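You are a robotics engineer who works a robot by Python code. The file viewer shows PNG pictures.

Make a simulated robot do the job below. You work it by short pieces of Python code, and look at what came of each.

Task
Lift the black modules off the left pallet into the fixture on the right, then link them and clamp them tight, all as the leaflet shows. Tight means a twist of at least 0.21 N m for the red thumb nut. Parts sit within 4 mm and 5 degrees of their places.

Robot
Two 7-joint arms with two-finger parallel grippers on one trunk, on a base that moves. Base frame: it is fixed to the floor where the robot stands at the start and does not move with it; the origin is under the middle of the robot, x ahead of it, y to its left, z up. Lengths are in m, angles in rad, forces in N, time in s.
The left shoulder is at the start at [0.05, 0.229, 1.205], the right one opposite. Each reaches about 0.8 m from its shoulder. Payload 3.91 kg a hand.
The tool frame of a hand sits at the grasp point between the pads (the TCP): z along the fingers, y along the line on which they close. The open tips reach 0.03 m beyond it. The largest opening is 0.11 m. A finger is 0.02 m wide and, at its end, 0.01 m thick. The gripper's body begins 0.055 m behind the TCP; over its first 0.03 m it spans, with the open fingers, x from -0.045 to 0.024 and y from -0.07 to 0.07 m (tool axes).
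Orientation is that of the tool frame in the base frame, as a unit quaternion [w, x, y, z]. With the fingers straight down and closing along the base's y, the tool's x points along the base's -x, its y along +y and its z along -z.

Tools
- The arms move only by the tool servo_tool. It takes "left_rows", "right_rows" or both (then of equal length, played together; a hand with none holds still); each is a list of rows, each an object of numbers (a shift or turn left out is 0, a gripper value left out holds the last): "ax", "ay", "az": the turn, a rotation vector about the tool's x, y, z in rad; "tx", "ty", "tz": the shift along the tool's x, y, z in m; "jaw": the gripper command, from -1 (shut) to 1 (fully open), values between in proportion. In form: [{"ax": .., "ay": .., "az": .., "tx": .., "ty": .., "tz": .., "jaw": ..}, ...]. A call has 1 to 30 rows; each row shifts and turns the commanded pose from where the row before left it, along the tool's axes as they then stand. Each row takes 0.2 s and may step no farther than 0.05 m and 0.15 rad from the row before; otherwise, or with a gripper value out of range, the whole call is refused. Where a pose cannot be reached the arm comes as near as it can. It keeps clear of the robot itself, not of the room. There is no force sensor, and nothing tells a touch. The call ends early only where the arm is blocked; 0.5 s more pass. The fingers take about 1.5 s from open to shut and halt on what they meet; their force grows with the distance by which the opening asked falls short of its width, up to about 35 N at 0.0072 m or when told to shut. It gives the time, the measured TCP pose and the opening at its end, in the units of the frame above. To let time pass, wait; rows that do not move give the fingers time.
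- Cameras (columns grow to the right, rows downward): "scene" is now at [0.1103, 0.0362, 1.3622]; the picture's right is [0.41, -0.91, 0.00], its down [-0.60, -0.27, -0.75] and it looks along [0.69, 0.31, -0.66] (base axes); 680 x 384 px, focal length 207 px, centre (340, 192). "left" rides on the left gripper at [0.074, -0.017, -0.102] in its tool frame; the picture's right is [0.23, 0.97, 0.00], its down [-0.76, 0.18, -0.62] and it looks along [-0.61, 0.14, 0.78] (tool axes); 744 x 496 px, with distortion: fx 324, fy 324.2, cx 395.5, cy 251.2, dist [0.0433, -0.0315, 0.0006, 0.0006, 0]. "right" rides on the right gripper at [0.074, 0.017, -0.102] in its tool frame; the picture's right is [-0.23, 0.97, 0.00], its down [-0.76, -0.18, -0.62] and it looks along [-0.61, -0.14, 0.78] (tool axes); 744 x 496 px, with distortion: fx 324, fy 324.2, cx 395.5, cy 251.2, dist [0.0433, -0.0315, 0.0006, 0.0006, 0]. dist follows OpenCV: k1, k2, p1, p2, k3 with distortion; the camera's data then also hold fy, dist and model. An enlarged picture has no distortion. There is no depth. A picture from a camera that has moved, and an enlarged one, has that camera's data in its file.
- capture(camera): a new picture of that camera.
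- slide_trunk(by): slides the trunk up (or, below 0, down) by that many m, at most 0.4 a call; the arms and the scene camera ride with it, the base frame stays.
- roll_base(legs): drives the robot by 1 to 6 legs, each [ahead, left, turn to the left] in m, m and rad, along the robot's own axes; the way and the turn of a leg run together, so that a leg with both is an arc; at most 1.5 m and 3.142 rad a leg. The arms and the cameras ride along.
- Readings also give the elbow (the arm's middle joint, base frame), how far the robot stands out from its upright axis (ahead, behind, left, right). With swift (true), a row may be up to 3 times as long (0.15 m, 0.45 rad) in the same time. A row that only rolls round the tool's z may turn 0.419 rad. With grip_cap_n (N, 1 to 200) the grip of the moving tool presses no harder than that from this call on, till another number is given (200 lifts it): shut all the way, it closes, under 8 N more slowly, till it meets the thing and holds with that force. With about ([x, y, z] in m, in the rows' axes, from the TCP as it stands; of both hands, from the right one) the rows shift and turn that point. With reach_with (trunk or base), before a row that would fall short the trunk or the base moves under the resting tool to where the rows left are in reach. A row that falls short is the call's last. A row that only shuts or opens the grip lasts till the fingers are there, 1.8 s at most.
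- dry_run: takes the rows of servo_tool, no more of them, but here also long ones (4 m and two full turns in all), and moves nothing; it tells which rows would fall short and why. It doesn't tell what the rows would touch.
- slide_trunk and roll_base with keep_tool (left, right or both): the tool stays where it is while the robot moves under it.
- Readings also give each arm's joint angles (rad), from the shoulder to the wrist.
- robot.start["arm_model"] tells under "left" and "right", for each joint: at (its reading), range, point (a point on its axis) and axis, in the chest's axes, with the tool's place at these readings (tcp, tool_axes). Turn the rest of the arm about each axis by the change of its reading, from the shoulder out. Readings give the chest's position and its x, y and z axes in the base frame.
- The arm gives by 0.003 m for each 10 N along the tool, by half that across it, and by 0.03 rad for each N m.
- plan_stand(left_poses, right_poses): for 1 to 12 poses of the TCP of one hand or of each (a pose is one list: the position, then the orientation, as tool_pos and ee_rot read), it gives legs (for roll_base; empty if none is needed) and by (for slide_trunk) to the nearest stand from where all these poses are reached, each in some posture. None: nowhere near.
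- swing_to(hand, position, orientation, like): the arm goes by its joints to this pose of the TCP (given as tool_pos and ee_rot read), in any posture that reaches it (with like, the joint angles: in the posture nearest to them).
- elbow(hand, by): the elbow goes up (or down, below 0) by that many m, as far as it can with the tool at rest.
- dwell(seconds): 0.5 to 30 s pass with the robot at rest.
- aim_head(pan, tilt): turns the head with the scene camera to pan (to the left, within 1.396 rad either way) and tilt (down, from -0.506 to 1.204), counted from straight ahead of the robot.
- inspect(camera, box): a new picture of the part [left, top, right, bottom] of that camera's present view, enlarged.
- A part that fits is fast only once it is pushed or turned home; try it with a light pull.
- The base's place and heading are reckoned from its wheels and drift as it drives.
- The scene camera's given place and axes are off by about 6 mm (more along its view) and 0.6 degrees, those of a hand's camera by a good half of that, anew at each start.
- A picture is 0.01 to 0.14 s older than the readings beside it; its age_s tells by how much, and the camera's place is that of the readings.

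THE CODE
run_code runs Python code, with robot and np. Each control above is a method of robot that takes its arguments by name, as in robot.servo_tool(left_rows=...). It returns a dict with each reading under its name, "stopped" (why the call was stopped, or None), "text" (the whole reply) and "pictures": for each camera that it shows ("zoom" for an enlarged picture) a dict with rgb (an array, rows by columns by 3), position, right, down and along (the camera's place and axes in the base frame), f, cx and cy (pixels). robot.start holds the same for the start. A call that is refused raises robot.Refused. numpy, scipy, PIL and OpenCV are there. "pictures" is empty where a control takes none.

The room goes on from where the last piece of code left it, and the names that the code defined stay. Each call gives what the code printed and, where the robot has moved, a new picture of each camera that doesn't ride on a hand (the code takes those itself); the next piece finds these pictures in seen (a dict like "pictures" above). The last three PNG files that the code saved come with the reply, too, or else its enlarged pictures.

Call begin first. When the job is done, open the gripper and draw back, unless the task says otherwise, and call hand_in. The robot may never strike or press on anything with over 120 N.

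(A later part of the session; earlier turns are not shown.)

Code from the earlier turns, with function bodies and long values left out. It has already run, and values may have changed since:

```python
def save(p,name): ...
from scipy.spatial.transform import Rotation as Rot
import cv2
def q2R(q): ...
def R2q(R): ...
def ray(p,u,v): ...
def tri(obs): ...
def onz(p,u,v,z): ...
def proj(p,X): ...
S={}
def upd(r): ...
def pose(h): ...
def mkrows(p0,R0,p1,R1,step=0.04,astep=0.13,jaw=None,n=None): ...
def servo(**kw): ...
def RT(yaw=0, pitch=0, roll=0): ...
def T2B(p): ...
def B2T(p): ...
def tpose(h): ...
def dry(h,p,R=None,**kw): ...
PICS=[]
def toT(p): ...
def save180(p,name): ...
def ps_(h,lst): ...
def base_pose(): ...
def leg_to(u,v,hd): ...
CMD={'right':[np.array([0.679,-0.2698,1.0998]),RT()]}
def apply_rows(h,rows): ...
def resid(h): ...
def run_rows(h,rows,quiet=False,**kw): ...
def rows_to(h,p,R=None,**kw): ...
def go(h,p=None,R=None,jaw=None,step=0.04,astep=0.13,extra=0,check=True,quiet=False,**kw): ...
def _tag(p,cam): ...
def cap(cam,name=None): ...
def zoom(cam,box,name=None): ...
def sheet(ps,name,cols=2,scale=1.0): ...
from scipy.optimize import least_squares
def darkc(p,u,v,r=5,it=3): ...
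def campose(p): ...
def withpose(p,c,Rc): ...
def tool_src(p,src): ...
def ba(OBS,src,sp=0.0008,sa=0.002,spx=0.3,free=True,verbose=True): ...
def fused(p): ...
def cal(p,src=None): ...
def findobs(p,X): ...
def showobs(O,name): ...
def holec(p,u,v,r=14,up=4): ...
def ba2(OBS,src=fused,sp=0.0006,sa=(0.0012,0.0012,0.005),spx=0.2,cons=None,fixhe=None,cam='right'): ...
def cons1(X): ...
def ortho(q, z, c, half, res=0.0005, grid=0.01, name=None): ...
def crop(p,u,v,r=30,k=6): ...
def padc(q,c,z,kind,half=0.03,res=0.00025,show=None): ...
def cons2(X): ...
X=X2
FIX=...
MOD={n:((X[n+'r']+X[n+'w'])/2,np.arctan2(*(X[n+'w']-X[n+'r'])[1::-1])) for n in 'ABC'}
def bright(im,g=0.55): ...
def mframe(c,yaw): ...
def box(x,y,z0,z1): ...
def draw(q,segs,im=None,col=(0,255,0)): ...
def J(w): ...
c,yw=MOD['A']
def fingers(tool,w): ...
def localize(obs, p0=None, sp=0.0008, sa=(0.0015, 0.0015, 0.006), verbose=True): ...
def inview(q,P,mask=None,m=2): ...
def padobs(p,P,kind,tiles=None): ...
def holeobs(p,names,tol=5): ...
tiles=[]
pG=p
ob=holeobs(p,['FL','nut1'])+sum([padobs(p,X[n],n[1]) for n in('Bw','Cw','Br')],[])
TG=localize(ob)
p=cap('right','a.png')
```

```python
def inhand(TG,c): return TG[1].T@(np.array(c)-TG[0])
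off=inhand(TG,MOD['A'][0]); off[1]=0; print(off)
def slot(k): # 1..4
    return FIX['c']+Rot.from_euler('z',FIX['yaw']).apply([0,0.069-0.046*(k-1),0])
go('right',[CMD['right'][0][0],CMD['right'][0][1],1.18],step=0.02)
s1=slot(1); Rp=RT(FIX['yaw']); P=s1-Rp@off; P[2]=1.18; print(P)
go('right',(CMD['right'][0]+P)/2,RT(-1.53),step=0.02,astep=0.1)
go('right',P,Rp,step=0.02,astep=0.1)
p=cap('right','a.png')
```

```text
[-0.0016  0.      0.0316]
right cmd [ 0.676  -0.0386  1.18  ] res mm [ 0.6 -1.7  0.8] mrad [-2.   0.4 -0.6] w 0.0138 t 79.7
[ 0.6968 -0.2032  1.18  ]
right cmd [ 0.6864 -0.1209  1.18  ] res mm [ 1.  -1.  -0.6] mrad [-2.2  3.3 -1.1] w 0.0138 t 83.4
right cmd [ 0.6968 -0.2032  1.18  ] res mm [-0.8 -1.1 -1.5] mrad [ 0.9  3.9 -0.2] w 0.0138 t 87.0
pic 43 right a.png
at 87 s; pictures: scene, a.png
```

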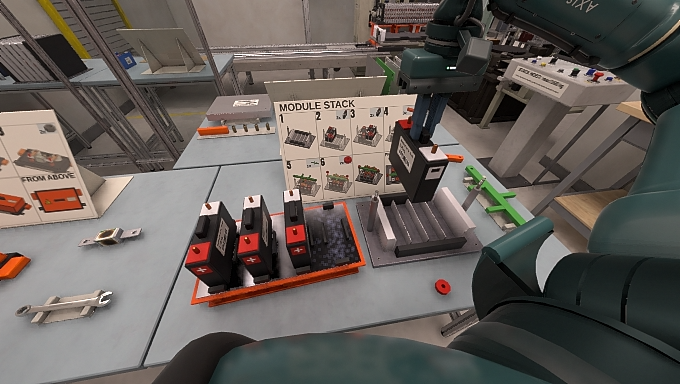

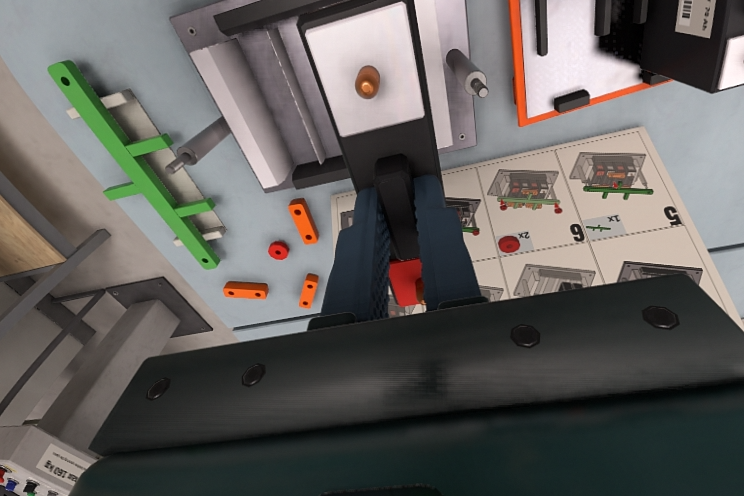

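```python
go('right',[P[0],P[1],1.075],step=0.015)
p=cap('right')
print(padc(dict(cal(pG,src=TG),rgb=p['rgb']),X['Aw'],X['Aw'][2],'w'))
ob=holeobs(p,['FR','BL','BR','nut2','l3n','l3f','barn'])
T=localize(ob)
def modbottom(T,off): return T[0]+T[1]@(off+[0,0,0.103])
print('bottom centre - slot',modbottom(T,off)-s1)
showobs([(o[0]['id'],'',o[2],o[3]) for o in ob],'c.png')
save(p,'a.png')
z=zoom('scene',[355,150,495,275],'b.png')
```

```text
right cmd [ 0.6968 -0.2032  1.075 ] res mm [ 0.6 -3.1 -1.8] mrad [ 0.9  3.9 -2.2] w 0.0138 t 88.7
(array([ 0.7264, -0.0355,  1.0092]), [0.03439335632324219, 0.03618239593505859], 85.5526123046875)
loc [ 0.6975 -0.206   1.0737] vs cmd mm [ 0.7 -2.8 -1.3] mrad [-0.2  3.1 -2.2] n 6 res [ 0.6  0.4 30.4  0.4  1.1  1.2]
bottom centre - slot [ 0.0003 -0.0028  0.074 ]
pic 45 scene zoom b.png
at 89 s; pictures: scene, c.png, a.png, b.png
```

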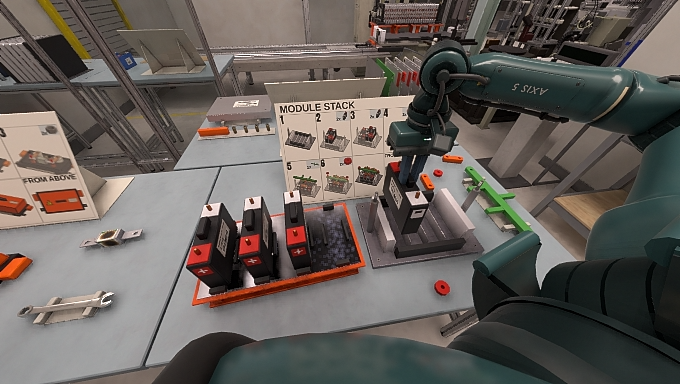

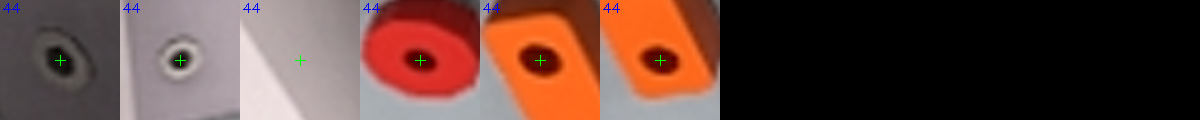

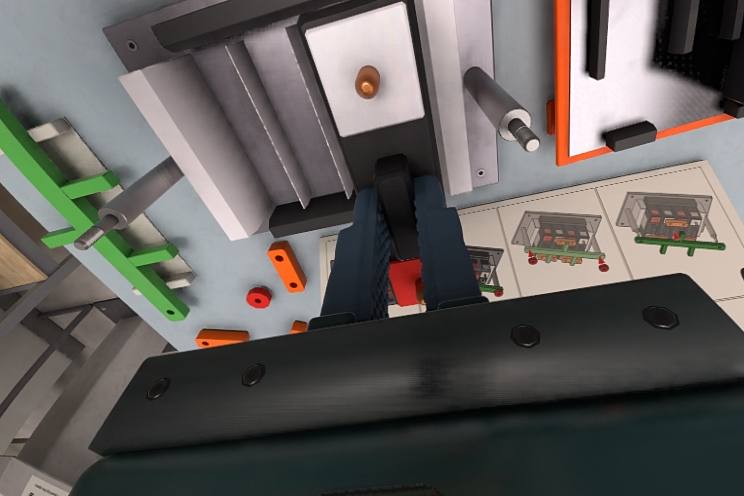

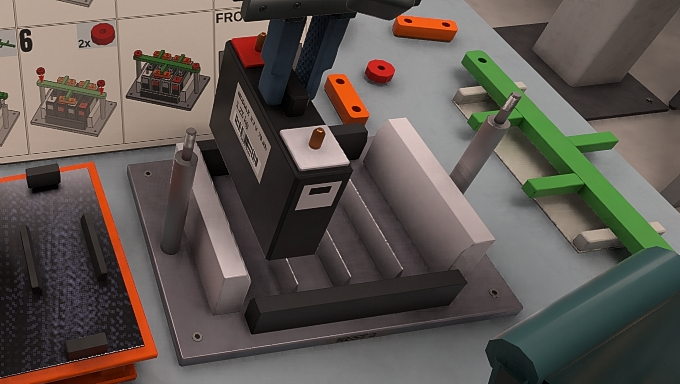

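```python
_loc=localize
def localize(obs,p0=None,verbose=True,**kw):
    p0=p0 or obs[0][0]
    obs=list(obs)
    while True:
        T=_loc(obs,p0,verbose=False,**kw) if obs else fused(p0)
        e=[np.linalg.norm(proj(cal(o[0],src=T),o[1])[0]-np.array(o[2:4]))/o[4] for o in obs]
        if not e or max(e)<4: break
        obs.pop(int(np.argmax(e)))
    if verbose: print('  loc',T[0],'vs cmd mm',np.round((T[0]-p0['cmd'][0])*1e3,1),'mrad',np.round(Rot.from_matrix(T[1]@p0['cmd'][1].T).as_rotvec()*1e3,1),'n',len(obs),np.round(e,1))
    return T
LM=['FL','FR','BL','BR','nut1','nut2','l3n','l3f','barn']
def look(name=None,pads=()):
    p=cap('right',name)
    ob=holeobs(p,LM)+sum([padobs(p,X[n],n[1]) for n in pads],[])
    T=localize(ob,p); p['T']=T
    return p,T
def yawof(R): return np.arctan2(R[0,1]*-1,R[1,1])   # yaw from tool y axis
def step_mod(s,z,off,gain=1.0,pads=(),yaw_t=None):
    global T
    e=modbottom(T,off)-s
    tilt=Rot.from_matrix(T[1]@Rp.T).as_rotvec()
    Pn=CMD['right'][0]-gain*np.array([e[0],e[1],0]); Pn[2]=z
    go('right',Pn,step=0.008)
    p,T=look(pads=pads)
    print('  bottom-slot mm',np.round((modbottom(T,off)-s)*1e3,1),'rot',np.round(Rot.from_matrix(T[1]@Rp.T).as_rotvec()*1e3,1))
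    return p
p=step_mod(s1,1.052,off)
p=step_mod(s1,1.036,off,gain=0.7)
save(p,'a.png'); z=zoom('scene',[355,165,495,275],'b.png')
```

```text
right cmd [ 0.6964 -0.2004  1.052 ] res mm [ 0.1 -0.8 -0.4] mrad [ 0.9  3.9 -2.2] w 0.0138 t 89.8
  loc [ 0.697  -0.2024  1.0509] vs cmd mm [ 0.5 -2.  -1.1] mrad [ 0.8  3.5 -2.7] n 5 [0.4 1.  0.5 0.9 1.1]
  bottom-slot mm [-0.3  0.9 51.2] rot [ 0.8  3.5 -2.7]
right cmd [ 0.6966 -0.2011  1.036 ] res mm [-0.  -0.8 -0.7] mrad [ 0.9  3.9 -2.2] w 0.0138 t 91.0
  loc [ 0.6971 -0.2029  1.035 ] vs cmd mm [ 0.4 -1.8 -1. ] mrad [ 0.9  3.  -3.3] n 5 [0.4 1.  0.6 0.9 1. ]
  bottom-slot mm [-0.1  0.5 35.4] rot [ 0.9  3.  -3.3]
pic 48 scene zoom b.png
at 91 s; pictures: scene, a.png, b.png
```

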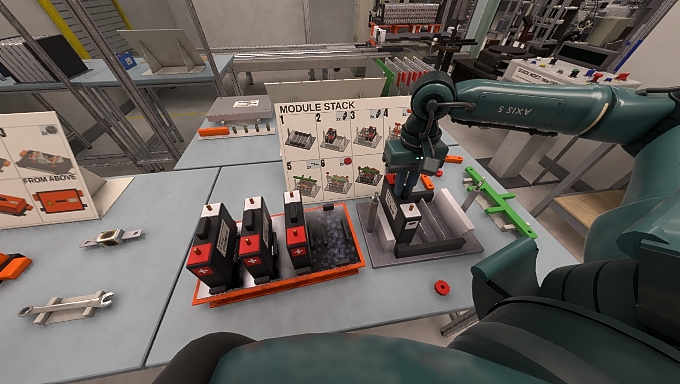

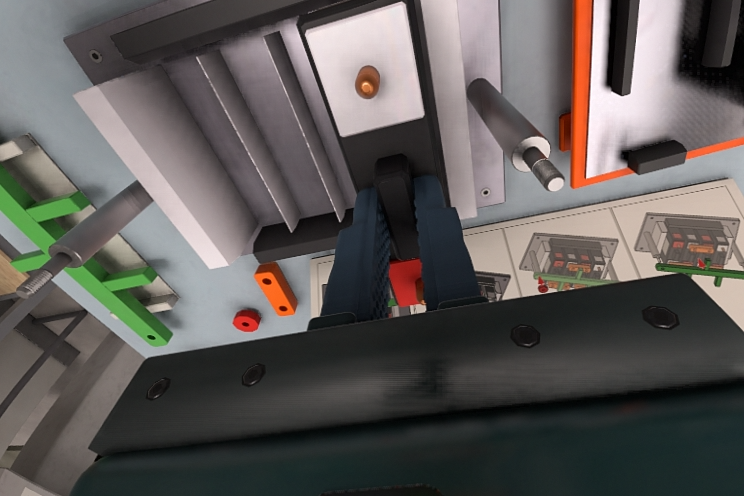

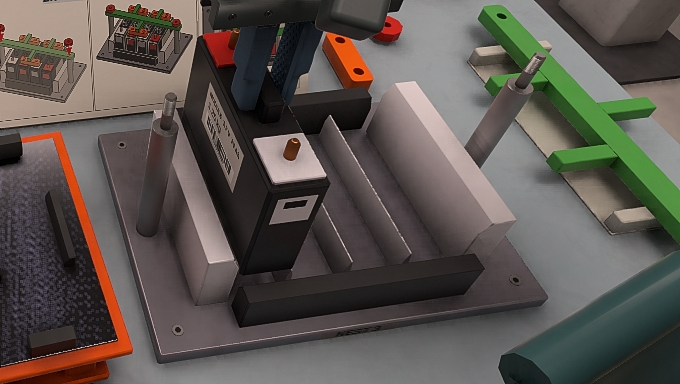

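```python
for zz in(1.026,1.016,1.007,1.002,0.999):
    p=step_mod(s1,zz,off,gain=0.3)
    if T[0][2]-zz>0.002: break
print(padc(dict(cal(pG,src=TG),rgb=p['rgb']),X['Aw'],X['Aw'][2],'w'))
save(p,'a.png'); z=zoom('scene',[355,165,495,275],'b.png')
```

```text
right cmd [ 0.6967 -0.2012  1.026 ] res mm [ 0.3 -2.  -0.1] mrad [ 0.9  3.9 -2.2] w 0.0138 t 91.8
  loc [ 0.6979 -0.2032  1.0253] vs cmd mm [ 1.2 -2.  -0.7] mrad [ 0.8  2.8 -3.4] n 5 [0.8 0.6 0.3 1.  1.3]
  bottom-slot mm [ 0.7  0.1 25.7] rot [ 0.8  2.8 -3.4]
right cmd [ 0.6964 -0.2012  1.016 ] res mm [-0.9 -2.5 -0.8] mrad [0.  0.  0.2] w 0.0138 t 92.6
  loc [ 0.6969 -0.2037  1.0158] vs cmd mm [ 0.5 -2.4 -0.2] mrad [ 0.4  1.9 -2.4] n 5 [0.6 0.9 0.5 1.  1.1]
  bottom-slot mm [-0.1 -0.4 16.1] rot [ 0.4  1.9 -2.4]
right cmd [ 0.6965 -0.2011  1.007 ] res mm [ 0.3 -1.   0.3] mrad [ 0.9  3.9 -2.2] w 0.0138 t 93.2
  loc [ 0.697  -0.2023  1.0082] vs cmd mm [ 0.5 -1.2  1.2] mrad [-0.2  2.7 -3.6] n 4 [0.5 0.6 0.6 0.4]
  bottom-slot mm [-0.1  0.8  8.5] rot [-0.2  2.7 -3.6]
right cmd [ 0.6965 -0.2014  1.002 ] res mm [0.7 0.7 0.4] mrad [-3.5  2.8 -0.2] w 0.0138 t 93.9
  loc [ 0.6975 -0.2023  1.0024] vs cmd mm [ 1.  -0.9  0.4] mrad [-1.8  2.8 -1.9] n 4 [0.6 0.8 0.6 0.8]
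  bottom-slot mm [0.4 0.7 2.7] rot [-1.8  2.8 -1.9]
right cmd [ 0.6964 -0.2016  0.999 ] res mm [-0.8 -0.4  0.1] mrad [ 0.   0.  -0.2] w 0.0138 t 94.6
  loc [ 0.6968 -0.2024  0.9992] vs cmd mm [ 0.4 -0.9  0.2] mrad [ 0.5  2.  -2.7] n 3 [0.6 1.1 1.9]
  bottom-slot mm [-0.3  0.8 -0.5] rot [ 0.5  2.  -2.7]
(array([ 0.7264, -0.0355,  1.0092]), [0.03437920379638672, 0.03612405014038086], 85.60128784179688)
pic 54 scene zoom b.png
at 95 s; pictures: scene, a.png, b.png
```

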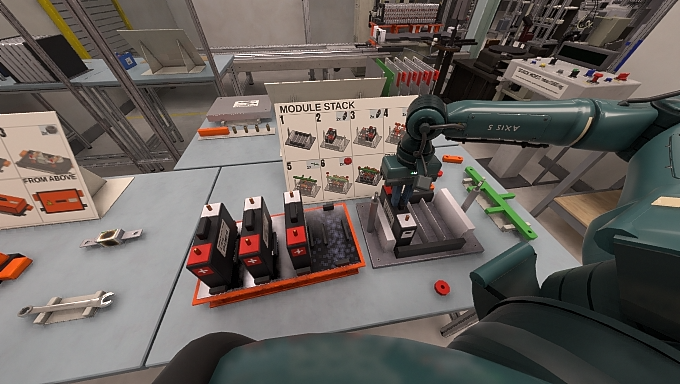

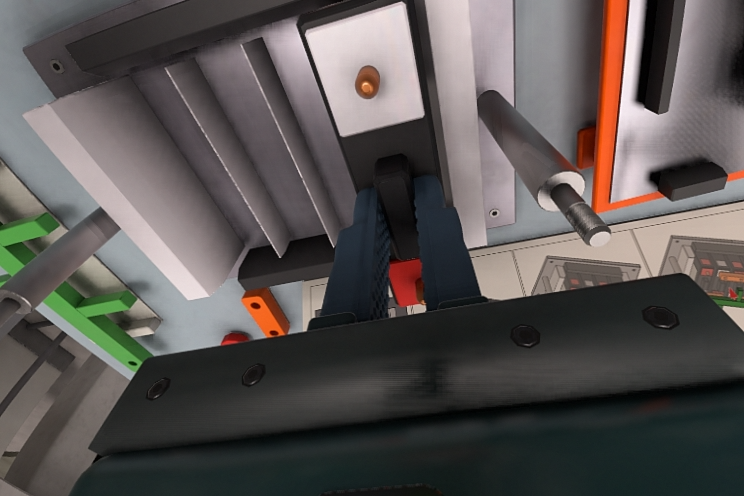

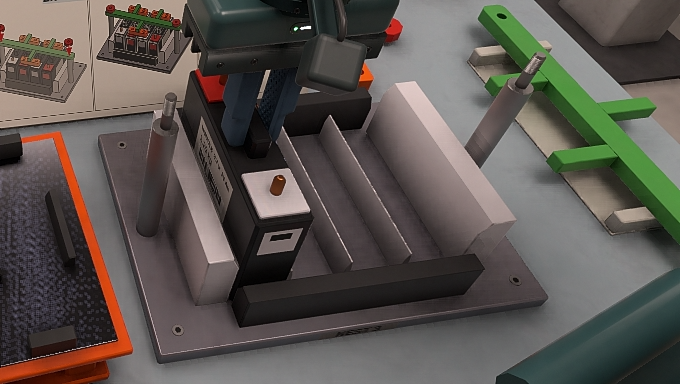

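```python
for zz in(0.997,0.995):
    p=step_mod(s1,zz,off,gain=0.0)
```

```text
right cmd [ 0.6964 -0.2016  0.997 ] res mm [ 0.1 -0.6 -0.7] mrad [-2.   0.4 -0.2] w 0.0138 t 95.0
  loc [ 0.6971 -0.2022  0.9967] vs cmd mm [ 0.7 -0.7 -0.3] mrad [-0.3  1.  -3.6] n 3 [0.3 0.3 0.7]
  bottom-slot mm [ 0.2  0.9 -3. ] rot [-0.3  1.  -3.6]
right cmd [ 0.6964 -0.2016  0.995 ] res mm [-0.3 -0.8  1. ] mrad [ 1.1 -4.3 -0.2] w 0.0138 t 95.5
  loc [ 0.6966 -0.2026  0.9961] vs cmd mm [ 0.2 -1.   1.1] mrad [ 0.4 -1.7 -2.1] n 3 [0.4 0.3 0.9]
  bottom-slot mm [ 0.1  0.7 -3.6] rot [ 0.4 -1.7 -2.1]
at 95 s; pictures: scene
```

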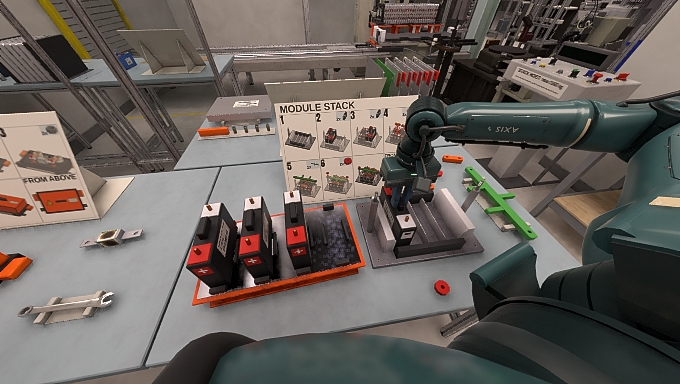

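```python
p=step_mod(s1,0.993,off,gain=0.0)
print(padc(dict(cal(pG,src=TG),rgb=p['rgb']),X['Aw'],X['Aw'][2],'w'))
```

```text
right cmd [ 0.6964 -0.2016  0.993 ] res mm [-0.2 -1.   3. ] mrad [ 2.6 -6.7 -2.2] w 0.0138 t 95.8
  loc [ 0.6968 -0.2025  0.9958] vs cmd mm [ 0.4 -1.   2.8] mrad [ 1.2 -2.6 -2.7] n 3 [0.4 0.5 0.8]
  bottom-slot mm [ 0.4  0.8 -3.9] rot [ 1.2 -2.6 -2.7]
(array([ 0.7264, -0.0355,  1.0092]), [0.034379207611083984, 0.03612405014038086], 85.60128784179688)
at 96 s; pictures: scene
```

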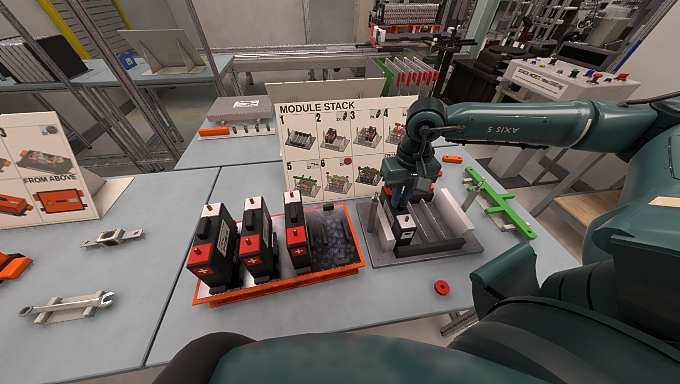

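```python
go('right',CMD['right'][0]+[0,0,0.002])
run_rows('right',[dict(jaw=J(0.034)),{}])
go('right',[CMD['right'][0][0],CMD['right'][0][1],1.10],step=0.02)
p,T=look('a.png')
def slotpad(k,side): # side -1 front, +1 back
    s=slot(k)+Rot.from_euler('z',FIX['yaw']).apply([0.052*side,0,0]); s[2]=0.9643; return s
print(padc(cal(p,src=T),slotpad(1,-1),0.9643,'w'),slotpad(1,-1))
c,yw=MOD['B']
go('right',[c[0],c[1],1.10],RT(yw),jaw=J(0.036))
go('right',[c[0],c[1],1.062],None,step=0.02)
p,T=look('b.png',pads=('Bw','Br','Cr','Cw'))
```

```text
right cmd [ 0.6964 -0.2016  0.995 ] res mm [-0.1 -1.   1. ] mrad [ 1.1 -4.3 -2.2] w 0.0138 t 96.2
right cmd [ 0.6964 -0.2016  0.995 ] res mm [ 0.5 -0.4  0.3] mrad [ 2.8  3.5 -0.2] w 0.034 t 97.2
right cmd [ 0.6964 -0.2016  1.1   ] res mm [-1.  -0.8 -1.8] mrad [ 2.8  3.5 -0.2] w 0.034 t 99.0
pic 58 right a.png
  loc [ 0.6962 -0.2026  1.0984] vs cmd mm [-0.2 -1.  -1.6] mrad [ 2.6  3.8 -2.3] n 5 [0.5 1.2 0.6 0.5 0.9]
(array([ 0.646 , -0.2023,  0.9643]), [0.0345, 0.036000000000000004], 90.0) [ 0.6464 -0.2034  0.9643]
right cmd [0.6678 0.047  1.1   ] res mm [ 1.4  1.4 -0.9] mrad [ 2.  -0.4 -4.9] w 0.0358 t 101.4
right cmd [0.6678 0.047  1.062 ] res mm [ 2.3 -0.7 -0.2] mrad [ 2.  -0.4 -2.9] w 0.0358 t 102.2
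pic 59 right b.png
  loc [0.67   0.045  1.0625] vs cmd mm [ 2.2 -1.9  0.5] mrad [ 2.   0.7 -3.5] n 6 [0.5 0.7 1.  1.  1.2 0.5]
at 102 s; pictures: scene, a.png, b.png
```

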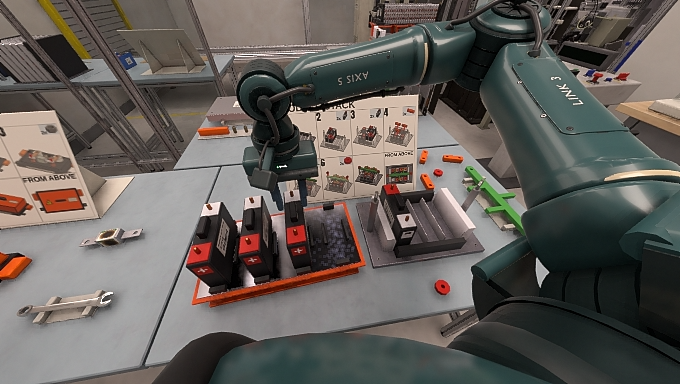

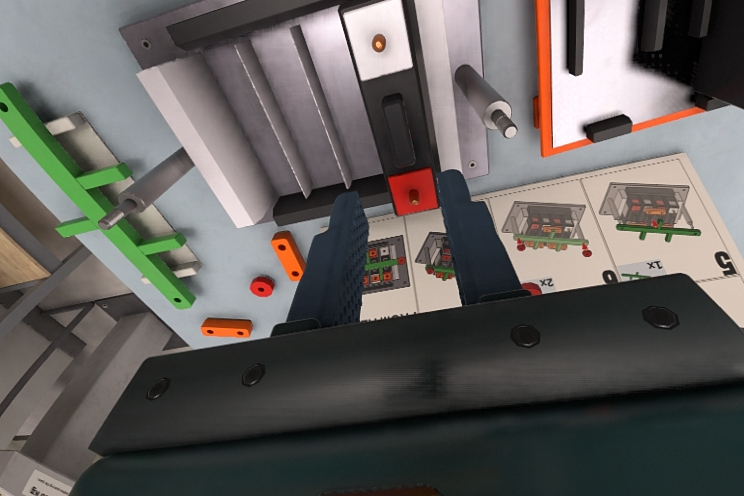

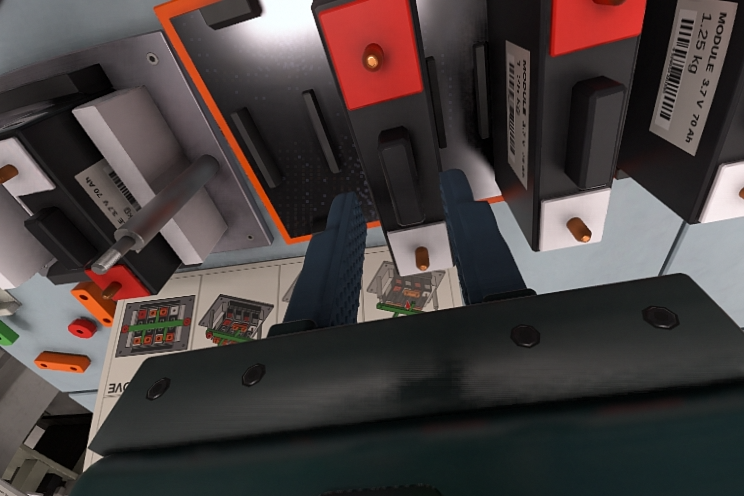

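```python
def pick_mod(n,pads):
    global T,TG,pG,off,p
    c,yw=MOD[n]
    e=T[0]-c; Pn=CMD['right'][0]-np.array([e[0],e[1],0]); Pn[2]=1.040
    go('right',Pn,step=0.008,extra=1)
    p,T=look(pads=pads); e=T[0]-c; print('  before grip',np.round(e*1e3,1))
    if np.abs(e[:2]).max()>0.0015:
        go('right',CMD['right'][0]-0.8*np.array([e[0],e[1],0]),extra=1); p,T=look(pads=pads); print('  before grip',np.round((T[0]-c)*1e3,1))
    run_rows('right',[dict(jaw=-1),{},{}])
    assert 0.011<S['right_grip_width']<0.016
    pG,TG=look(pads=[k for k in pads if k[0]!=n]); T=TG
    near=n+('r' if TG[1][0,0]<0 else 'w')
    a=padc(cal(pG,src=TG),X[near],X[near][2],near[1]); print('  pad',a,X[near])
    off=inhand(TG,c); off[1]=0; print('  off',off)
    go('right',CMD['right'][0]+[0,0,0.03],step=0.008)
    p=cap('right')
    b=padc(dict(cal(pG,src=TG),rgb=p['rgb']),X[near],X[near][2],near[1]); print('  slip mm',(b[0]-a[0])*1e3)
    assert np.linalg.norm(b[0]-a[0])<0.001
    go('right',[CMD['right'][0][0],CMD['right'][0][1],1.18],step=0.02)
pick_mod('B',('Bw','Br','Cr','Cw'))
s2=slot(2); Rp=RT(FIX['yaw']); P=s2-Rp@off; P[2]=1.18
go('right',P,Rp,step=0.025)
go('right',[P[0],P[1],1.13],step=0.015)
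p,T=look('a.png'); print('  bottom-slot mm',np.round((modbottom(T,off)-s2)*1e3,1))
```

```text
right cmd [0.6655 0.0489 1.04  ] res mm [ 1.1 -0.5  0.5] mrad [ 2.  -0.4 -2.9] w 0.0358 t 103.4
  loc [0.6665 0.0468 1.0406] vs cmd mm [ 1.  -2.1  0.6] mrad [ 2.6  0.8 -4. ] n 6 [0.6 1.2 1.1 1.2 1.4 0.2]
  before grip [-1.2 -0.1 31.4]
right cmd [0.6655 0.0489 1.04  ] res mm [ 1.1 -0.5  0.5] mrad [ 2.  -0.4 -2.9] w 0.0137 t 104.6
  loc [0.6664 0.0464 1.0407] vs cmd mm [ 0.9 -2.5  0.7] mrad [ 3.1  1.1 -3.9] n 6 [0.5 1.3 1.3 1.4 1.3 0.2]
  pad (array([0.6159, 0.0428, 1.0092]), [0.03398129653930664, 0.03582099151611328], 85.30131530761719) [0.6158 0.0428 1.0092]
  off [-0.0014  0.      0.0315]
right cmd [0.6655 0.0489 1.07  ] res mm [ 0.6 -0.9 -0.1] mrad [ 2.3  1.6 -2.9] w 0.0137 t 106.5
  slip mm [-0.0061  0.0366  0.    ]
right cmd [0.6655 0.0489 1.18  ] res mm [ 1.  -1.7 -0.9] mrad [ 2.3  1.6 -2.9] w 0.0137 t 108.1
right cmd [ 0.6972 -0.2492  1.18  ] res mm [ 0.3 -3.3  0.7] mrad [ 2.4  1.5 -6.1] w 0.0137 t 111.1
right cmd [ 0.6972 -0.2492  1.13  ] res mm [-1.3 -0.4  0.2] mrad [ 2.4  1.5 -6.1] w 0.0137 t 112.5
pic 63 right a.png
  loc [ 0.6973 -0.25    1.1297] vs cmd mm [ 0.1 -0.7 -0.3] mrad [ 0.8  2.4 -6.4] n 5 [0.1 0.5 0.6 0.8 0.4]
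  bottom-slot mm [ -0.2  -0.6 130.2]
at 113 s; pictures: scene, a.png
```

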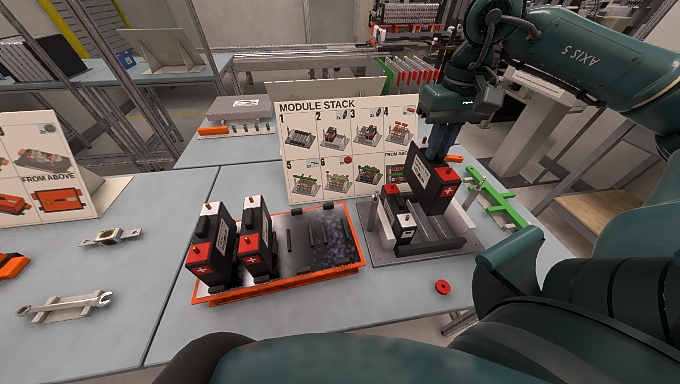

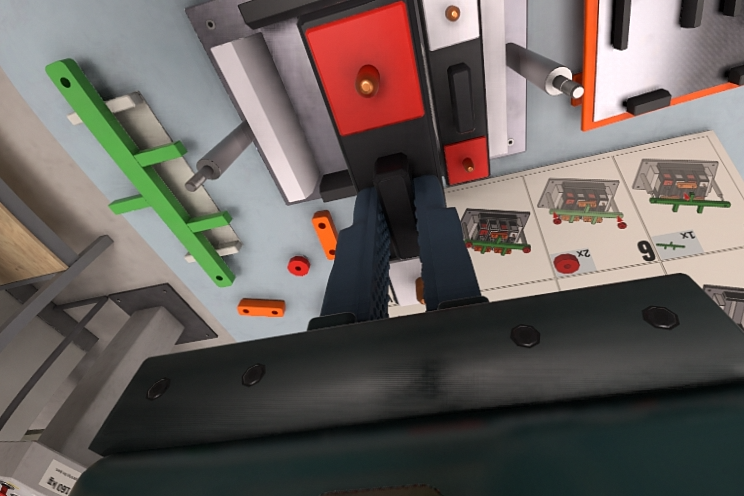

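```python
def lower_mod(s):
    global p,T
    dy=Rot.from_matrix(T[1]@Rp.T).as_rotvec()[2]
    go('right',None,Rot.from_euler('z',-0.7*dy).as_matrix()@CMD['right'][1],quiet=True)
    for zz,g in((1.105,0.7),(1.08,0.7),(1.05,0.7),(1.036,0.7),(1.024,0.4),(1.012,0.3),(1.002,0.2),(0.997,0),(0.994,0)):
        p=step_mod(s,zz,off,gain=g)
        e=modbottom(T,off)-s
        if zz>1.0 and (T[0][2]-zz>0.003 or np.abs(e[:2]).max()>0.003): raise Exception('check')
off=off.copy()
lower_mod(s2)
save(p,'a.png'); z=zoom('scene',[355,165,495,275],'b.png')
```

```text
right cmd [ 0.6973 -0.2488  1.105 ] res mm [-1.  -1.1 -0.7] mrad [ 1.3  5.9 -0.4] w 0.0137 t 114.2
  loc [ 0.6971 -0.2504  1.1042] vs cmd mm [-0.2 -1.6 -0.8] mrad [ 0.7  4.7 -2.1] n 6 [0.2 1.2 0.8 0.8 1.  0.5]
  bottom-slot mm [ -0.7  -1.1 104.7] rot [0.7 4.7 2.4]
right cmd [ 0.6978 -0.248   1.08  ] res mm [-1.1 -1.  -1.1] mrad [ 1.3  5.9 -0.4] w 0.0137 t 115.5
  loc [ 0.6974 -0.2495  1.0783] vs cmd mm [-0.4 -1.5 -1.7] mrad [ 0.7  4.4 -3.4] n 5 [0.5 1.8 1.4 1.  0.2]
  bottom-slot mm [-0.3 -0.2 78.8] rot [0.7 4.4 1.1]
right cmd [ 0.698  -0.2478  1.05  ] res mm [-0.5 -1.6 -1. ] mrad [ 1.3  5.9 -0.4] w 0.0137 t 116.9
  loc [ 0.6983 -0.2502  1.0485] vs cmd mm [ 0.3 -2.4 -1.5] mrad [ 0.7  3.4 -1.4] n 3 [0.4 0.2 1. ]
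  bottom-slot mm [ 0.7 -0.9 49. ] rot [0.7 3.4 3. ]
right cmd [ 0.6975 -0.2472  1.036 ] res mm [-1.7 -0.7 -1. ] mrad [ 1.3  5.9 -0.4] w 0.0137 t 117.8
  loc [ 0.6965 -0.2486  1.035 ] vs cmd mm [-1.  -1.4 -1. ] mrad [ 0.6  4.  -0.1] n 3 [0.3 0.1 0.5]
  bottom-slot mm [-1.2  0.7 35.5] rot [0.6 4.  4.4]
right cmd [ 0.698  -0.2475  1.024 ] res mm [-2.5 -4.  -0.5] mrad [ 1.3  5.9 -0.4] w 0.0137 t 118.6
  loc [ 0.6972 -0.2508  1.0236] vs cmd mm [-0.9 -3.3 -0.4] mrad [ 0.7  3.8 -1. ] n 3 [0.3 0.2 0.4]
  bottom-slot mm [-0.5 -1.5 24.1] rot [0.7 3.8 3.5]
right cmd [ 0.6982 -0.2471  1.012 ] res mm [-1.2 -2.3 -0.3] mrad [ 2.8  3.5 -0.4] w 0.0137 t 119.4
  loc [ 0.6962 -0.2496  1.0116] vs cmd mm [-1.9 -2.6 -0.4] mrad [ 1.4  2.9 -0.5] n 2 [0.3 0.5]
  bottom-slot mm [-1.3 -0.2 12.1] rot [1.5 2.9 4. ]
right cmd [ 0.6984 -0.247   1.002 ] res mm [-1.2 -2.3 -1.1] mrad [ 0.9  3.9 -0.4] w 0.0137 t 120.3
  loc [ 0.6959 -0.249   1.0011] vs cmd mm [-2.5 -2.  -0.9] mrad [0.4 3.8 0.1] n 2 [0.3 0.6]
  bottom-slot mm [-1.7  0.2  1.6] rot [0.4 3.8 4.6]
right cmd [ 0.6984 -0.247   0.997 ] res mm [-2.2 -0.5 -0.3] mrad [-1.1  4.3 -0.4] w 0.0137 t 120.9
  loc [ 0.6975 -0.249   0.996 ] vs cmd mm [-0.9 -2.  -1. ] mrad [-0.5  2.7 -1.3] n 2 [0.3 0.8]
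  bottom-slot mm [-0.   0.1 -3.6] rot [-0.4  2.7  3.2]
right cmd [ 0.6984 -0.247   0.994 ] res mm [-2.  -0.5  2.5] mrad [-0.  -0.  -2.3] w 0.0137 t 121.4
  loc [ 0.6977 -0.2494  0.9951] vs cmd mm [-0.7 -2.3  1.1] mrad [ 0.4 -0.1  1.6] n 3 [0.6 3.2 2.8]
  bottom-slot mm [ 0.6 -0.1 -4.4] rot [ 0.4 -0.1  6.1]
pic 73 scene zoom b.png
at 121 s; pictures: scene, a.png, b.png
```

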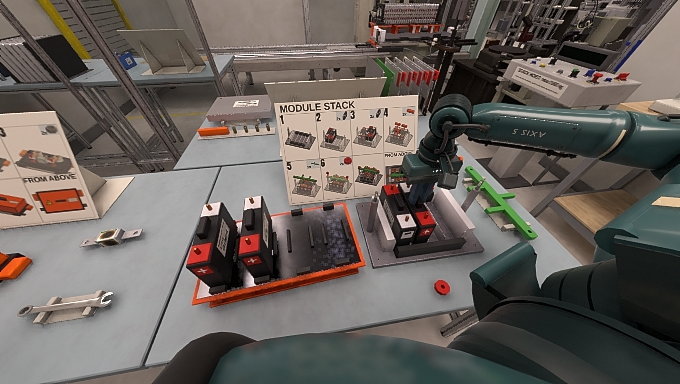

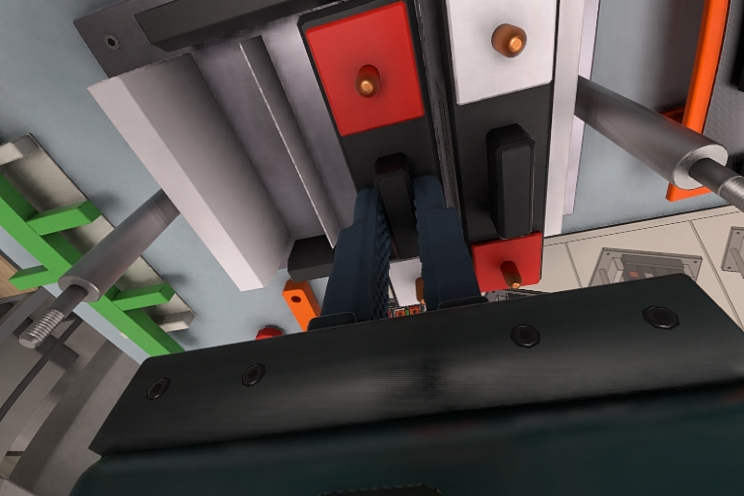

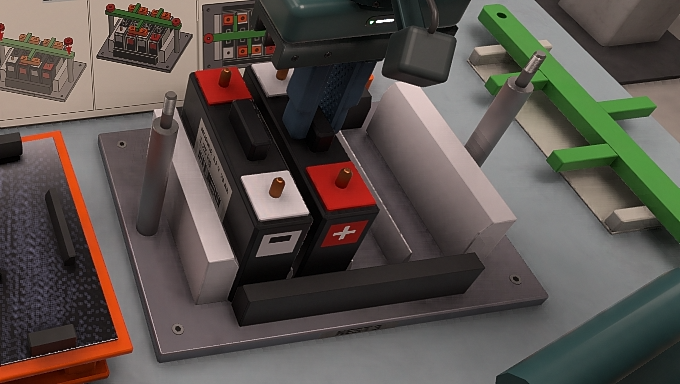

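```python
def release_mod():
    global p,T
    go('right',CMD['right'][0]+[0,0,0.001],quiet=True)
    run_rows('right',[dict(jaw=J(0.034)),{}])
    go('right',[CMD['right'][0][0],CMD['right'][0][1],1.11],step=0.02)
    p,T=look('a.png')
def report_pads(ks):
    for k in ks:
        for side in(-1,1):
            kind='w' if (k%2==1)==(side==-1) else 'r'
            r=padc(cal(p,src=T),slotpad(k,side),0.9643,kind)
            if r: print(k,side,kind,np.round((r[0]-slotpad(k,side))*1e3,1),np.round(np.array(r[1])*1e3,1),round(r[2],1))
release_mod(); report_pads([1,2])
c,yw=MOD['C']
go('right',[0.68,-0.05,1.12],RT(-1.5),jaw=J(0.036))
go('right',[c[0],c[1],1.11],RT(yw-np.pi))
go('right',[c[0],c[1],1.062],None,step=0.02)
X['Dr']=2*X['Cr']-X['Br'];X['Dw']=2*X['Cw']-X['Bw']
p,T=look('b.png',pads=('Dw','Dr','Cr','Cw'))
```

```text
right cmd [ 0.6984 -0.247   0.995 ] res mm [-1.4 -1.7 -0.1] mrad [-0.  -0.  -2.3] w 0.034 t 122.7
right cmd [ 0.6984 -0.247   1.11  ] res mm [ 0.1  1.3 -1.6] mrad [-0.  -0.  -2.3] w 0.034 t 125.0
pic 74 right a.png
  loc [ 0.6985 -0.2462  1.1095] vs cmd mm [ 0.1  0.8 -0.5] mrad [-0.2 -0.2 -2.2] n 4 [0.  0.2 0.3 0.1]
1 -1 w [3.5 1.4 0. ] [28.8 34.5] 90.0
1 1 r [0.1 1.4 0. ] [34. 36.] 90.0
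2 -1 r [0.5 0.6 0. ] [34.5 36.2] 90.0
2 1 w [ 6.2 -3.4  0. ] [47.2 53. ] 90.0
right cmd [ 0.68 -0.05  1.12] res mm [-1.1 -0.4  1.1] mrad [-1.1  1.7 -6.1] w 0.0357 t 127.8
right cmd [0.6609 0.1326 1.11  ] res mm [ 0.6  0.4 -0.1] mrad [-5.5  3.  -2.4] w 0.0357 t 130.8
right cmd [0.6609 0.1326 1.062 ] res mm [ 0.2 -2.5 -1.1] mrad [-3.9  0.7  0. ] w 0.0357 t 131.8
pic 75 right b.png
  loc [0.6617 0.1306 1.0614] vs cmd mm [ 0.8 -2.  -0.6] mrad [-3.   0.8 -3.8] n 4 [0.3 0.5 0.9 1. ]
at 132 s; pictures: scene, a.png, b.png
```

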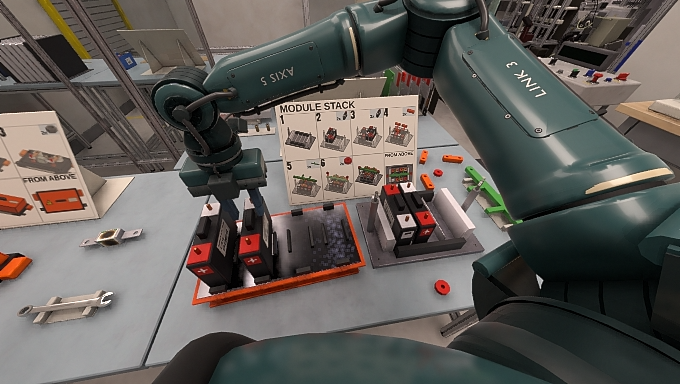

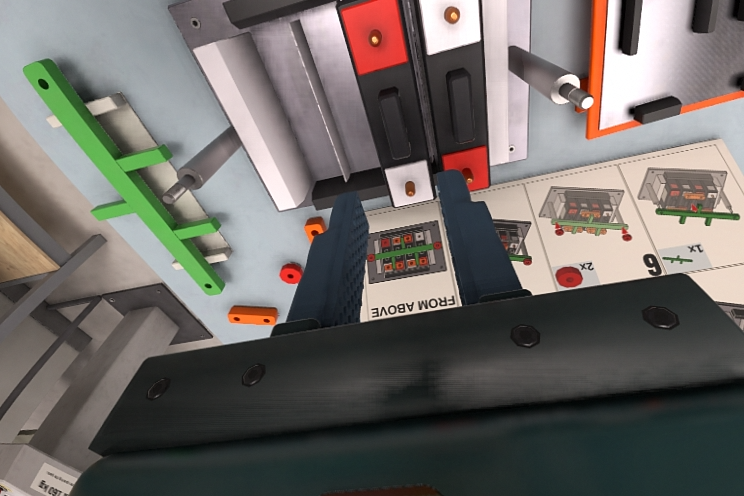

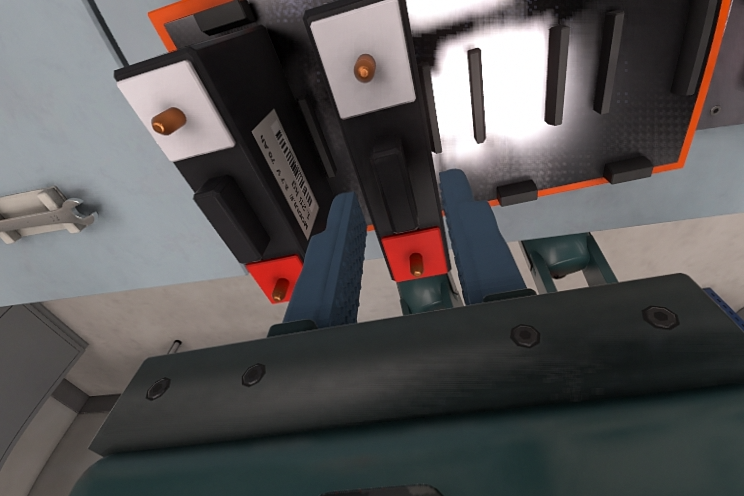

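```python
pick_mod('C',('Dw','Dr','Cr','Cw'))
s3=slot(3); Rp=RT(FIX['yaw']); P=s3-Rp@off; P[2]=1.18
go('right',(CMD['right'][0]+P)/2,RT(-1.53),step=0.02,astep=0.1)
go('right',P,Rp,step=0.02,astep=0.1)
go('right',[P[0],P[1],1.13],step=0.015)
p,T=look('a.png'); print('  bottom-slot mm',np.round((modbottom(T,off)-s3)*1e3,1))
near='Cw'; print(padc(dict(cal(pG,src=TG),rgb=p['rgb']),X[near],X[near][2],near[1]))
```

```text
right cmd [0.6602 0.1346 1.04  ] res mm [-1.1 -2.6 -1.4] mrad [-3.9  0.7  0. ] w 0.0357 t 132.7
  loc [0.6608 0.1323 1.0391] vs cmd mm [ 0.6 -2.3 -0.9] mrad [-20.5   0.  -26. ] n 2 [1.4 0.6]
  before grip [-0.1 -0.3 29.8]
right cmd [0.6602 0.1346 1.04  ] res mm [-0.9 -2.7 -1.7] mrad [-2.   0.4  0. ] w 0.0137 t 133.9
  loc [0.6592 0.1324 1.0431] vs cmd mm [-1.  -2.2  3.1] mrad [-18.1   0.4 -30.6] n 2 [1.5 0.1]
  pad (array([0.7106, 0.1345, 1.0093]), [0.035293212890625, 0.037038864135742186], 86.96443176269531) [0.7129 0.1368 1.0093]
  off [0.0018 0.     0.0338]
right cmd [0.6602 0.1346 1.07  ] res mm [-0.7 -0.4 -1.2] mrad [-3.6  2.7  0. ] w 0.0137 t 135.7
  slip mm [-0.0011  0.0198  0.    ]
right cmd [0.6602 0.1346 1.18  ] res mm [ 1.  -1.9 -1.5] mrad [-3.6  2.7  0. ] w 0.0137 t 137.3
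right cmd [ 0.6803 -0.0803  1.18  ] res mm [ 1.  -1.6 -2.4] mrad [ 0.6  2.8 -3.9] w 0.0137 t 141.2
right cmd [ 0.7005 -0.2952  1.18  ] res mm [ 1.1 -1.4 -1.2] mrad [ 0.4  2.  -6.1] w 0.0137 t 145.5
right cmd [ 0.7005 -0.2952  1.13  ] res mm [-0.9 -0.4  1.1] mrad [ 0.4  2.  -6.1] w 0.0137 t 146.7
pic 79 right a.png
  loc [ 0.7    -0.2956  1.1305] vs cmd mm [-0.4 -0.4  0.5] mrad [ 0.7  1.1 -5.8] n 2 [0.1 0.1]
  bottom-slot mm [ -0.6  -0.3 128.6]
(array([0.7104, 0.1345, 1.0093]), [0.03545093536376953, 0.037448169708251954], 86.98721313476562)
at 147 s; pictures: scene, a.png
```

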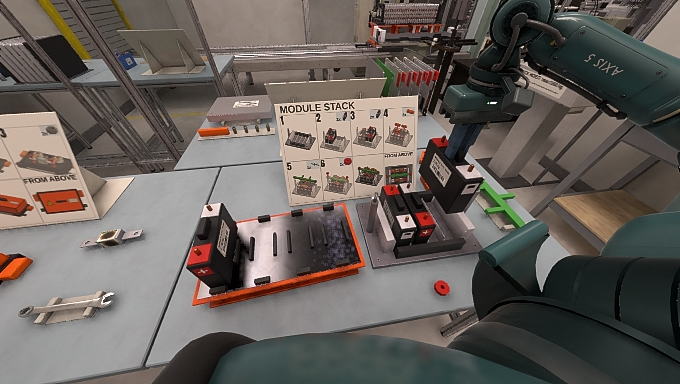

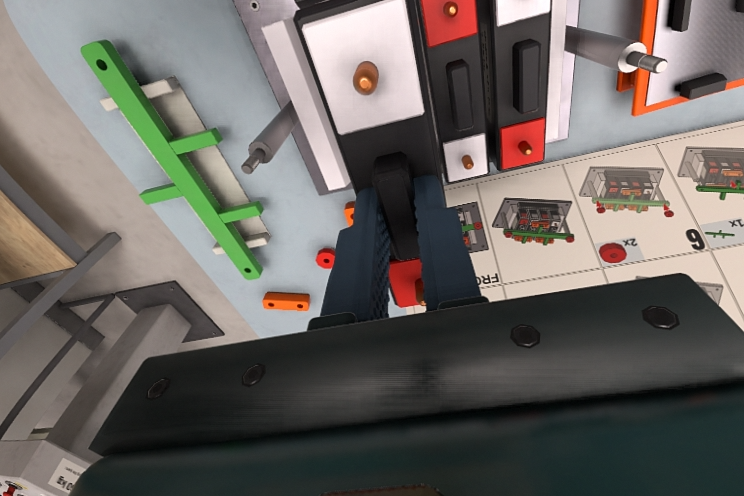

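```python
def inhand_pad(p,kind):
    best=None
    for h in np.arange(0.027,0.036,0.0005):
        q=cal(p,src=(np.zeros(3),RT(0)))
        r=padc(q,np.array([-0.052,0,-h]),-h,kind,res=0.0001)
        best=(best or [])+[(h,r[0][0],r[0][1],r[1][0],r[1][1],r[2])]
    return np.array(best)
b0=inhand_pad(PICS[42],'w'); b1=inhand_pad(p,'w')
print(b0[::3]*[1e3,1e3,1e3,1e3,1e3,1]); print(b1[::3]*[1e3,1e3,1e3,1e3,1e3,1])
```

```text
[[ 27.     -51.2      0.65    33.2     34.7      0.    ]
 [ 28.5    -51.       0.5     33.5     35.1     90.    ]
 [ 30.     -50.7      0.3     33.9     35.5     90.    ]
 [ 31.5    -50.5      0.15    34.4     35.9     90.    ]
 [ 33.     -50.2     -0.      34.7     36.3     90.    ]
 [ 34.5    -49.9642  -0.1461  35.1047  36.7363  89.8134]]
[[ 27.   -52.35   0.55  33.8   35.4   90.  ]
 [ 28.5  -52.1    0.35  34.2   35.9   90.  ]
 [ 30.   -51.9    0.15  34.6   36.3   -0.  ]
 [ 31.5  -51.6    0.05  35.    36.7   90.  ]
 [ 33.   -51.4   -0.15  35.4   37.1   90.  ]
 [ 34.5  -51.15  -0.35  35.8   37.6   90.  ]]
at 147 s; pictures: none, as the robot has not moved
```

```python
off=np.array([0,0,0.0292])
X['1w']=slotpad(1,-1)+[-0.0001,0.0012,0];X['1r']=slotpad(1,1)+[0,0.0013,0];X['2r']=slotpad(2,-1)+[0.0004,0.0005,0];X['2w']=slotpad(2,1)+[0.0004,0.0006,0]
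def lower_mod(s,pads):
    global p,T
    dy=Rot.from_matrix(T[1]@Rp.T).as_rotvec()[2]
    go('right',None,Rot.from_euler('z',-0.5*np.clip(dy,-0.01,0.01)).as_matrix()@CMD['right'][1],quiet=True)
    dz=off[2]-0.0316
    for zz,g in((1.105,0.7),(1.08,0.7),(1.05,0.7),(1.036,0.5),(1.024,0.3),(1.012,0.3),(1.002,0.2),(0.997,0),(0.994,0)):
        zz+=dz
        p=step_mod(s,zz,off,gain=g,pads=pads)
        e=modbottom(T,off)-s
        if zz-dz>1.0 and (T[0][2]-zz>0.003 or np.abs(e[:2]).max()>0.003): raise Exception('check')
P=s3-Rp@off; P[2]=1.13
go('right',P); p,T=look(pads=('1w','1r','2r','2w'))
lower_mod(s3,('1w','1r','2r','2w'))
save(p,'a.png'); z=zoom('scene',[355,165,495,275],'b.png')
```

```text
right cmd [ 0.6987 -0.2952  1.13  ] res mm [-0.3 -1.4  0.7] mrad [ 0.4  2.  -6.1] w 0.0137 t 147.2
  loc [ 0.6988 -0.2963  1.13  ] vs cmd mm [ 0.1 -1.1  0. ] mrad [ 1.3  1.5 -6.5] n 4 [0.7 0.2 0.9 1.3]
right cmd [ 0.6988 -0.2946  1.1026] res mm [-1.8 -1.2  0. ] mrad [4.3 1.1 0.9] w 0.0137 t 148.8
  loc [ 0.6979 -0.2962  1.1033] vs cmd mm [-0.9 -1.6  0.7] mrad [ 1.7  1.8 -1.9] n 5 [0.4 0.8 0.5 1.  2.1]
  bottom-slot mm [ -1.   -0.8 106.1] rot [1.7 1.8 1.3]
right cmd [ 0.6995 -0.294   1.0776] res mm [ 0.1 -2.5 -1.4] mrad [4.3 1.1 0.9] w 0.0137 t 150.0
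  loc [ 0.6992 -0.296   1.0779] vs cmd mm [-0.3 -2.   0.3] mrad [ 1.   1.6 -1.9] n 4 [0.5 0.4 0.4 0.4]
  bottom-slot mm [ 0.3 -0.7 80.7] rot [1.  1.6 1.3]
right cmd [ 0.6993 -0.2936  1.0476] res mm [-2.  0.  0.] mrad [4.3 1.1 0.9] w 0.0137 t 151.1
  loc [ 0.6978 -0.2942  1.0485] vs cmd mm [-1.5 -0.6  0.9] mrad [ 1.2  2.4 -2.8] n 4 [0.6 0.7 0.6 0.2]
  bottom-slot mm [-1.2  1.2 51.2] rot [1.2 2.4 0.4]
right cmd [ 0.6999 -0.2942  1.0336] res mm [-0.4 -0.5  0.8] mrad [ 4.8  3.  -1.1] w 0.0137 t 151.9
  loc [ 0.6997 -0.2944  1.0346] vs cmd mm [-0.2 -0.2  1. ] mrad [ 2.   2.6 -3. ] n 4 [0.8 0.6 0.7 0.3]
  bottom-slot mm [ 0.7  1.1 37.4] rot [2.  2.6 0.3]
right cmd [ 0.6997 -0.2945  1.0216] res mm [-0.9 -1.  -1.1] mrad [ 2.4  1.5 -1.1] w 0.0137 t 152.7
  loc [ 0.6981 -0.2963  1.0227] vs cmd mm [-1.6 -1.8  1.1] mrad [ 0.9  1.5 -3.3] n 2 [0.4 0.3]
  bottom-slot mm [-0.8 -1.  25.5] rot [ 0.9  1.5 -0.1]
right cmd [ 0.7    -0.2942  1.0096] res mm [-1.2 -1.1  0.9] mrad [ 2.  -0.4 -3. ] w 0.0137 t 153.5
  loc [ 0.698  -0.295   1.0109] vs cmd mm [-1.9 -0.8  1.3] mrad [ 1.1  0.1 -5.2] n 2 [0.2 0.2]
  bottom-slot mm [-0.7  0.3 13.6] rot [ 1.1  0.1 -2. ]
right cmd [ 0.7001 -0.2943  0.9996] res mm [-1.5 -0.8 -0.2] mrad [ 2.8  3.5 -3. ] w 0.0137 t 154.4
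  loc [ 0.6984 -0.2952  1.0003] vs cmd mm [-1.7 -1.   0.7] mrad [ 1.5  2.4 -6.6] n 2 [0.2 0.1]
  bottom-slot mm [-0.6  0.2  3.1] rot [ 1.5  2.4 -3.4]
right cmd [ 0.7001 -0.2943  0.9946] res mm [-2.5 -0.8 -0.7] mrad [ 3.9 -0.9 -1.1] w 0.0137 t 155.0
  loc [ 0.6978 -0.2959  0.9953] vs cmd mm [-2.3 -1.6  0.7] mrad [ 1.5  0.5 -4. ] n 2 [0.3 0.1]
  bottom-slot mm [-1.  -0.5 -1.9] rot [ 1.5  0.5 -0.8]
right cmd [ 0.7001 -0.2943  0.9916] res mm [-2.7 -0.1  2.1] mrad [ 3.5 -2.8 -1.1] w 0.0137 t 155.6
  loc [ 0.6975 -0.2957  0.9946] vs cmd mm [-2.6 -1.4  3. ] mrad [ 0.8 -0.2 -3.1] n 2 [0.3 0.2]
  bottom-slot mm [-1.2 -0.4 -2.6] rot [ 0.8 -0.2  0.1]
pic 90 scene zoom b.png
at 156 s; pictures: scene, a.png, b.png
```

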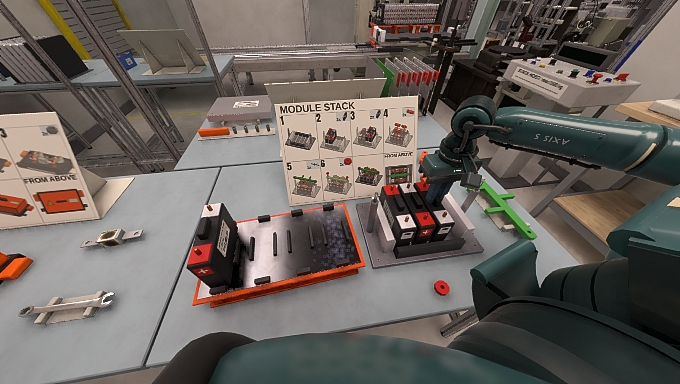

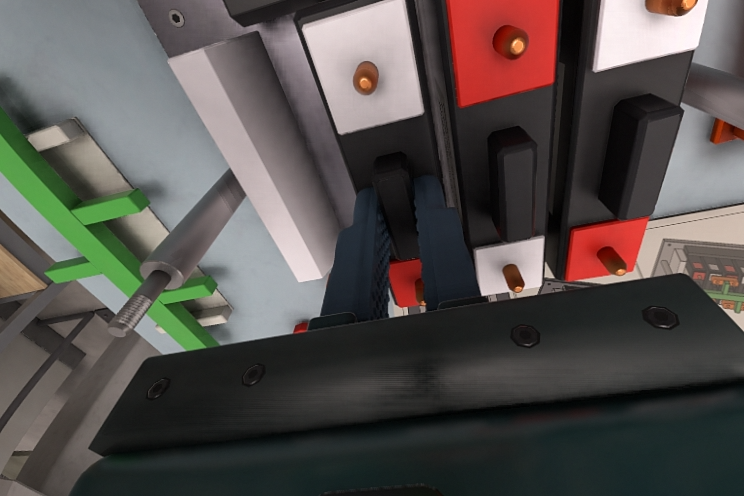

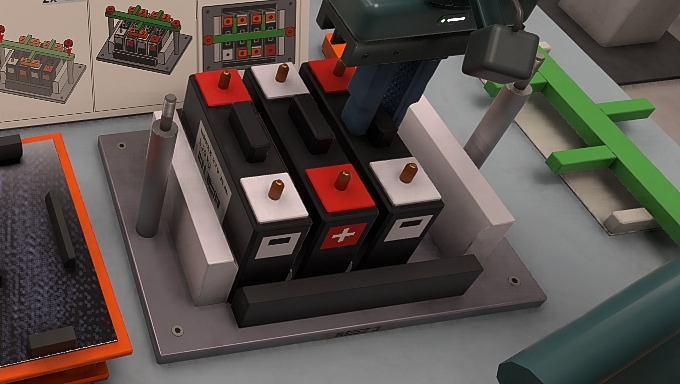

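```python
ortho(cal(p,src=T),0.9643,(0.655,-0.255),(0.03,0.07),res=0.00012,grid=0.01,name='a.png')
print(padc(cal(p,src=T),slotpad(3,-1),0.9643,'w'),slotpad(3,-1))
print(padc(cal(p,src=T),slotpad(2,1),0.9643,'w'),slotpad(2,1))
```

```text
(array([ 0.6457, -0.2958,  0.9643]), [0.03449999237060547, 0.03624999237060547], 0.0) [ 0.6467 -0.2954  0.9643]
(array([ 0.7545, -0.2481,  0.9643]), [0.03420178985595703, 0.04248815536499023], 89.43830108642578) [ 0.7505 -0.249   0.9643]
at 156 s; pictures: a.png
```

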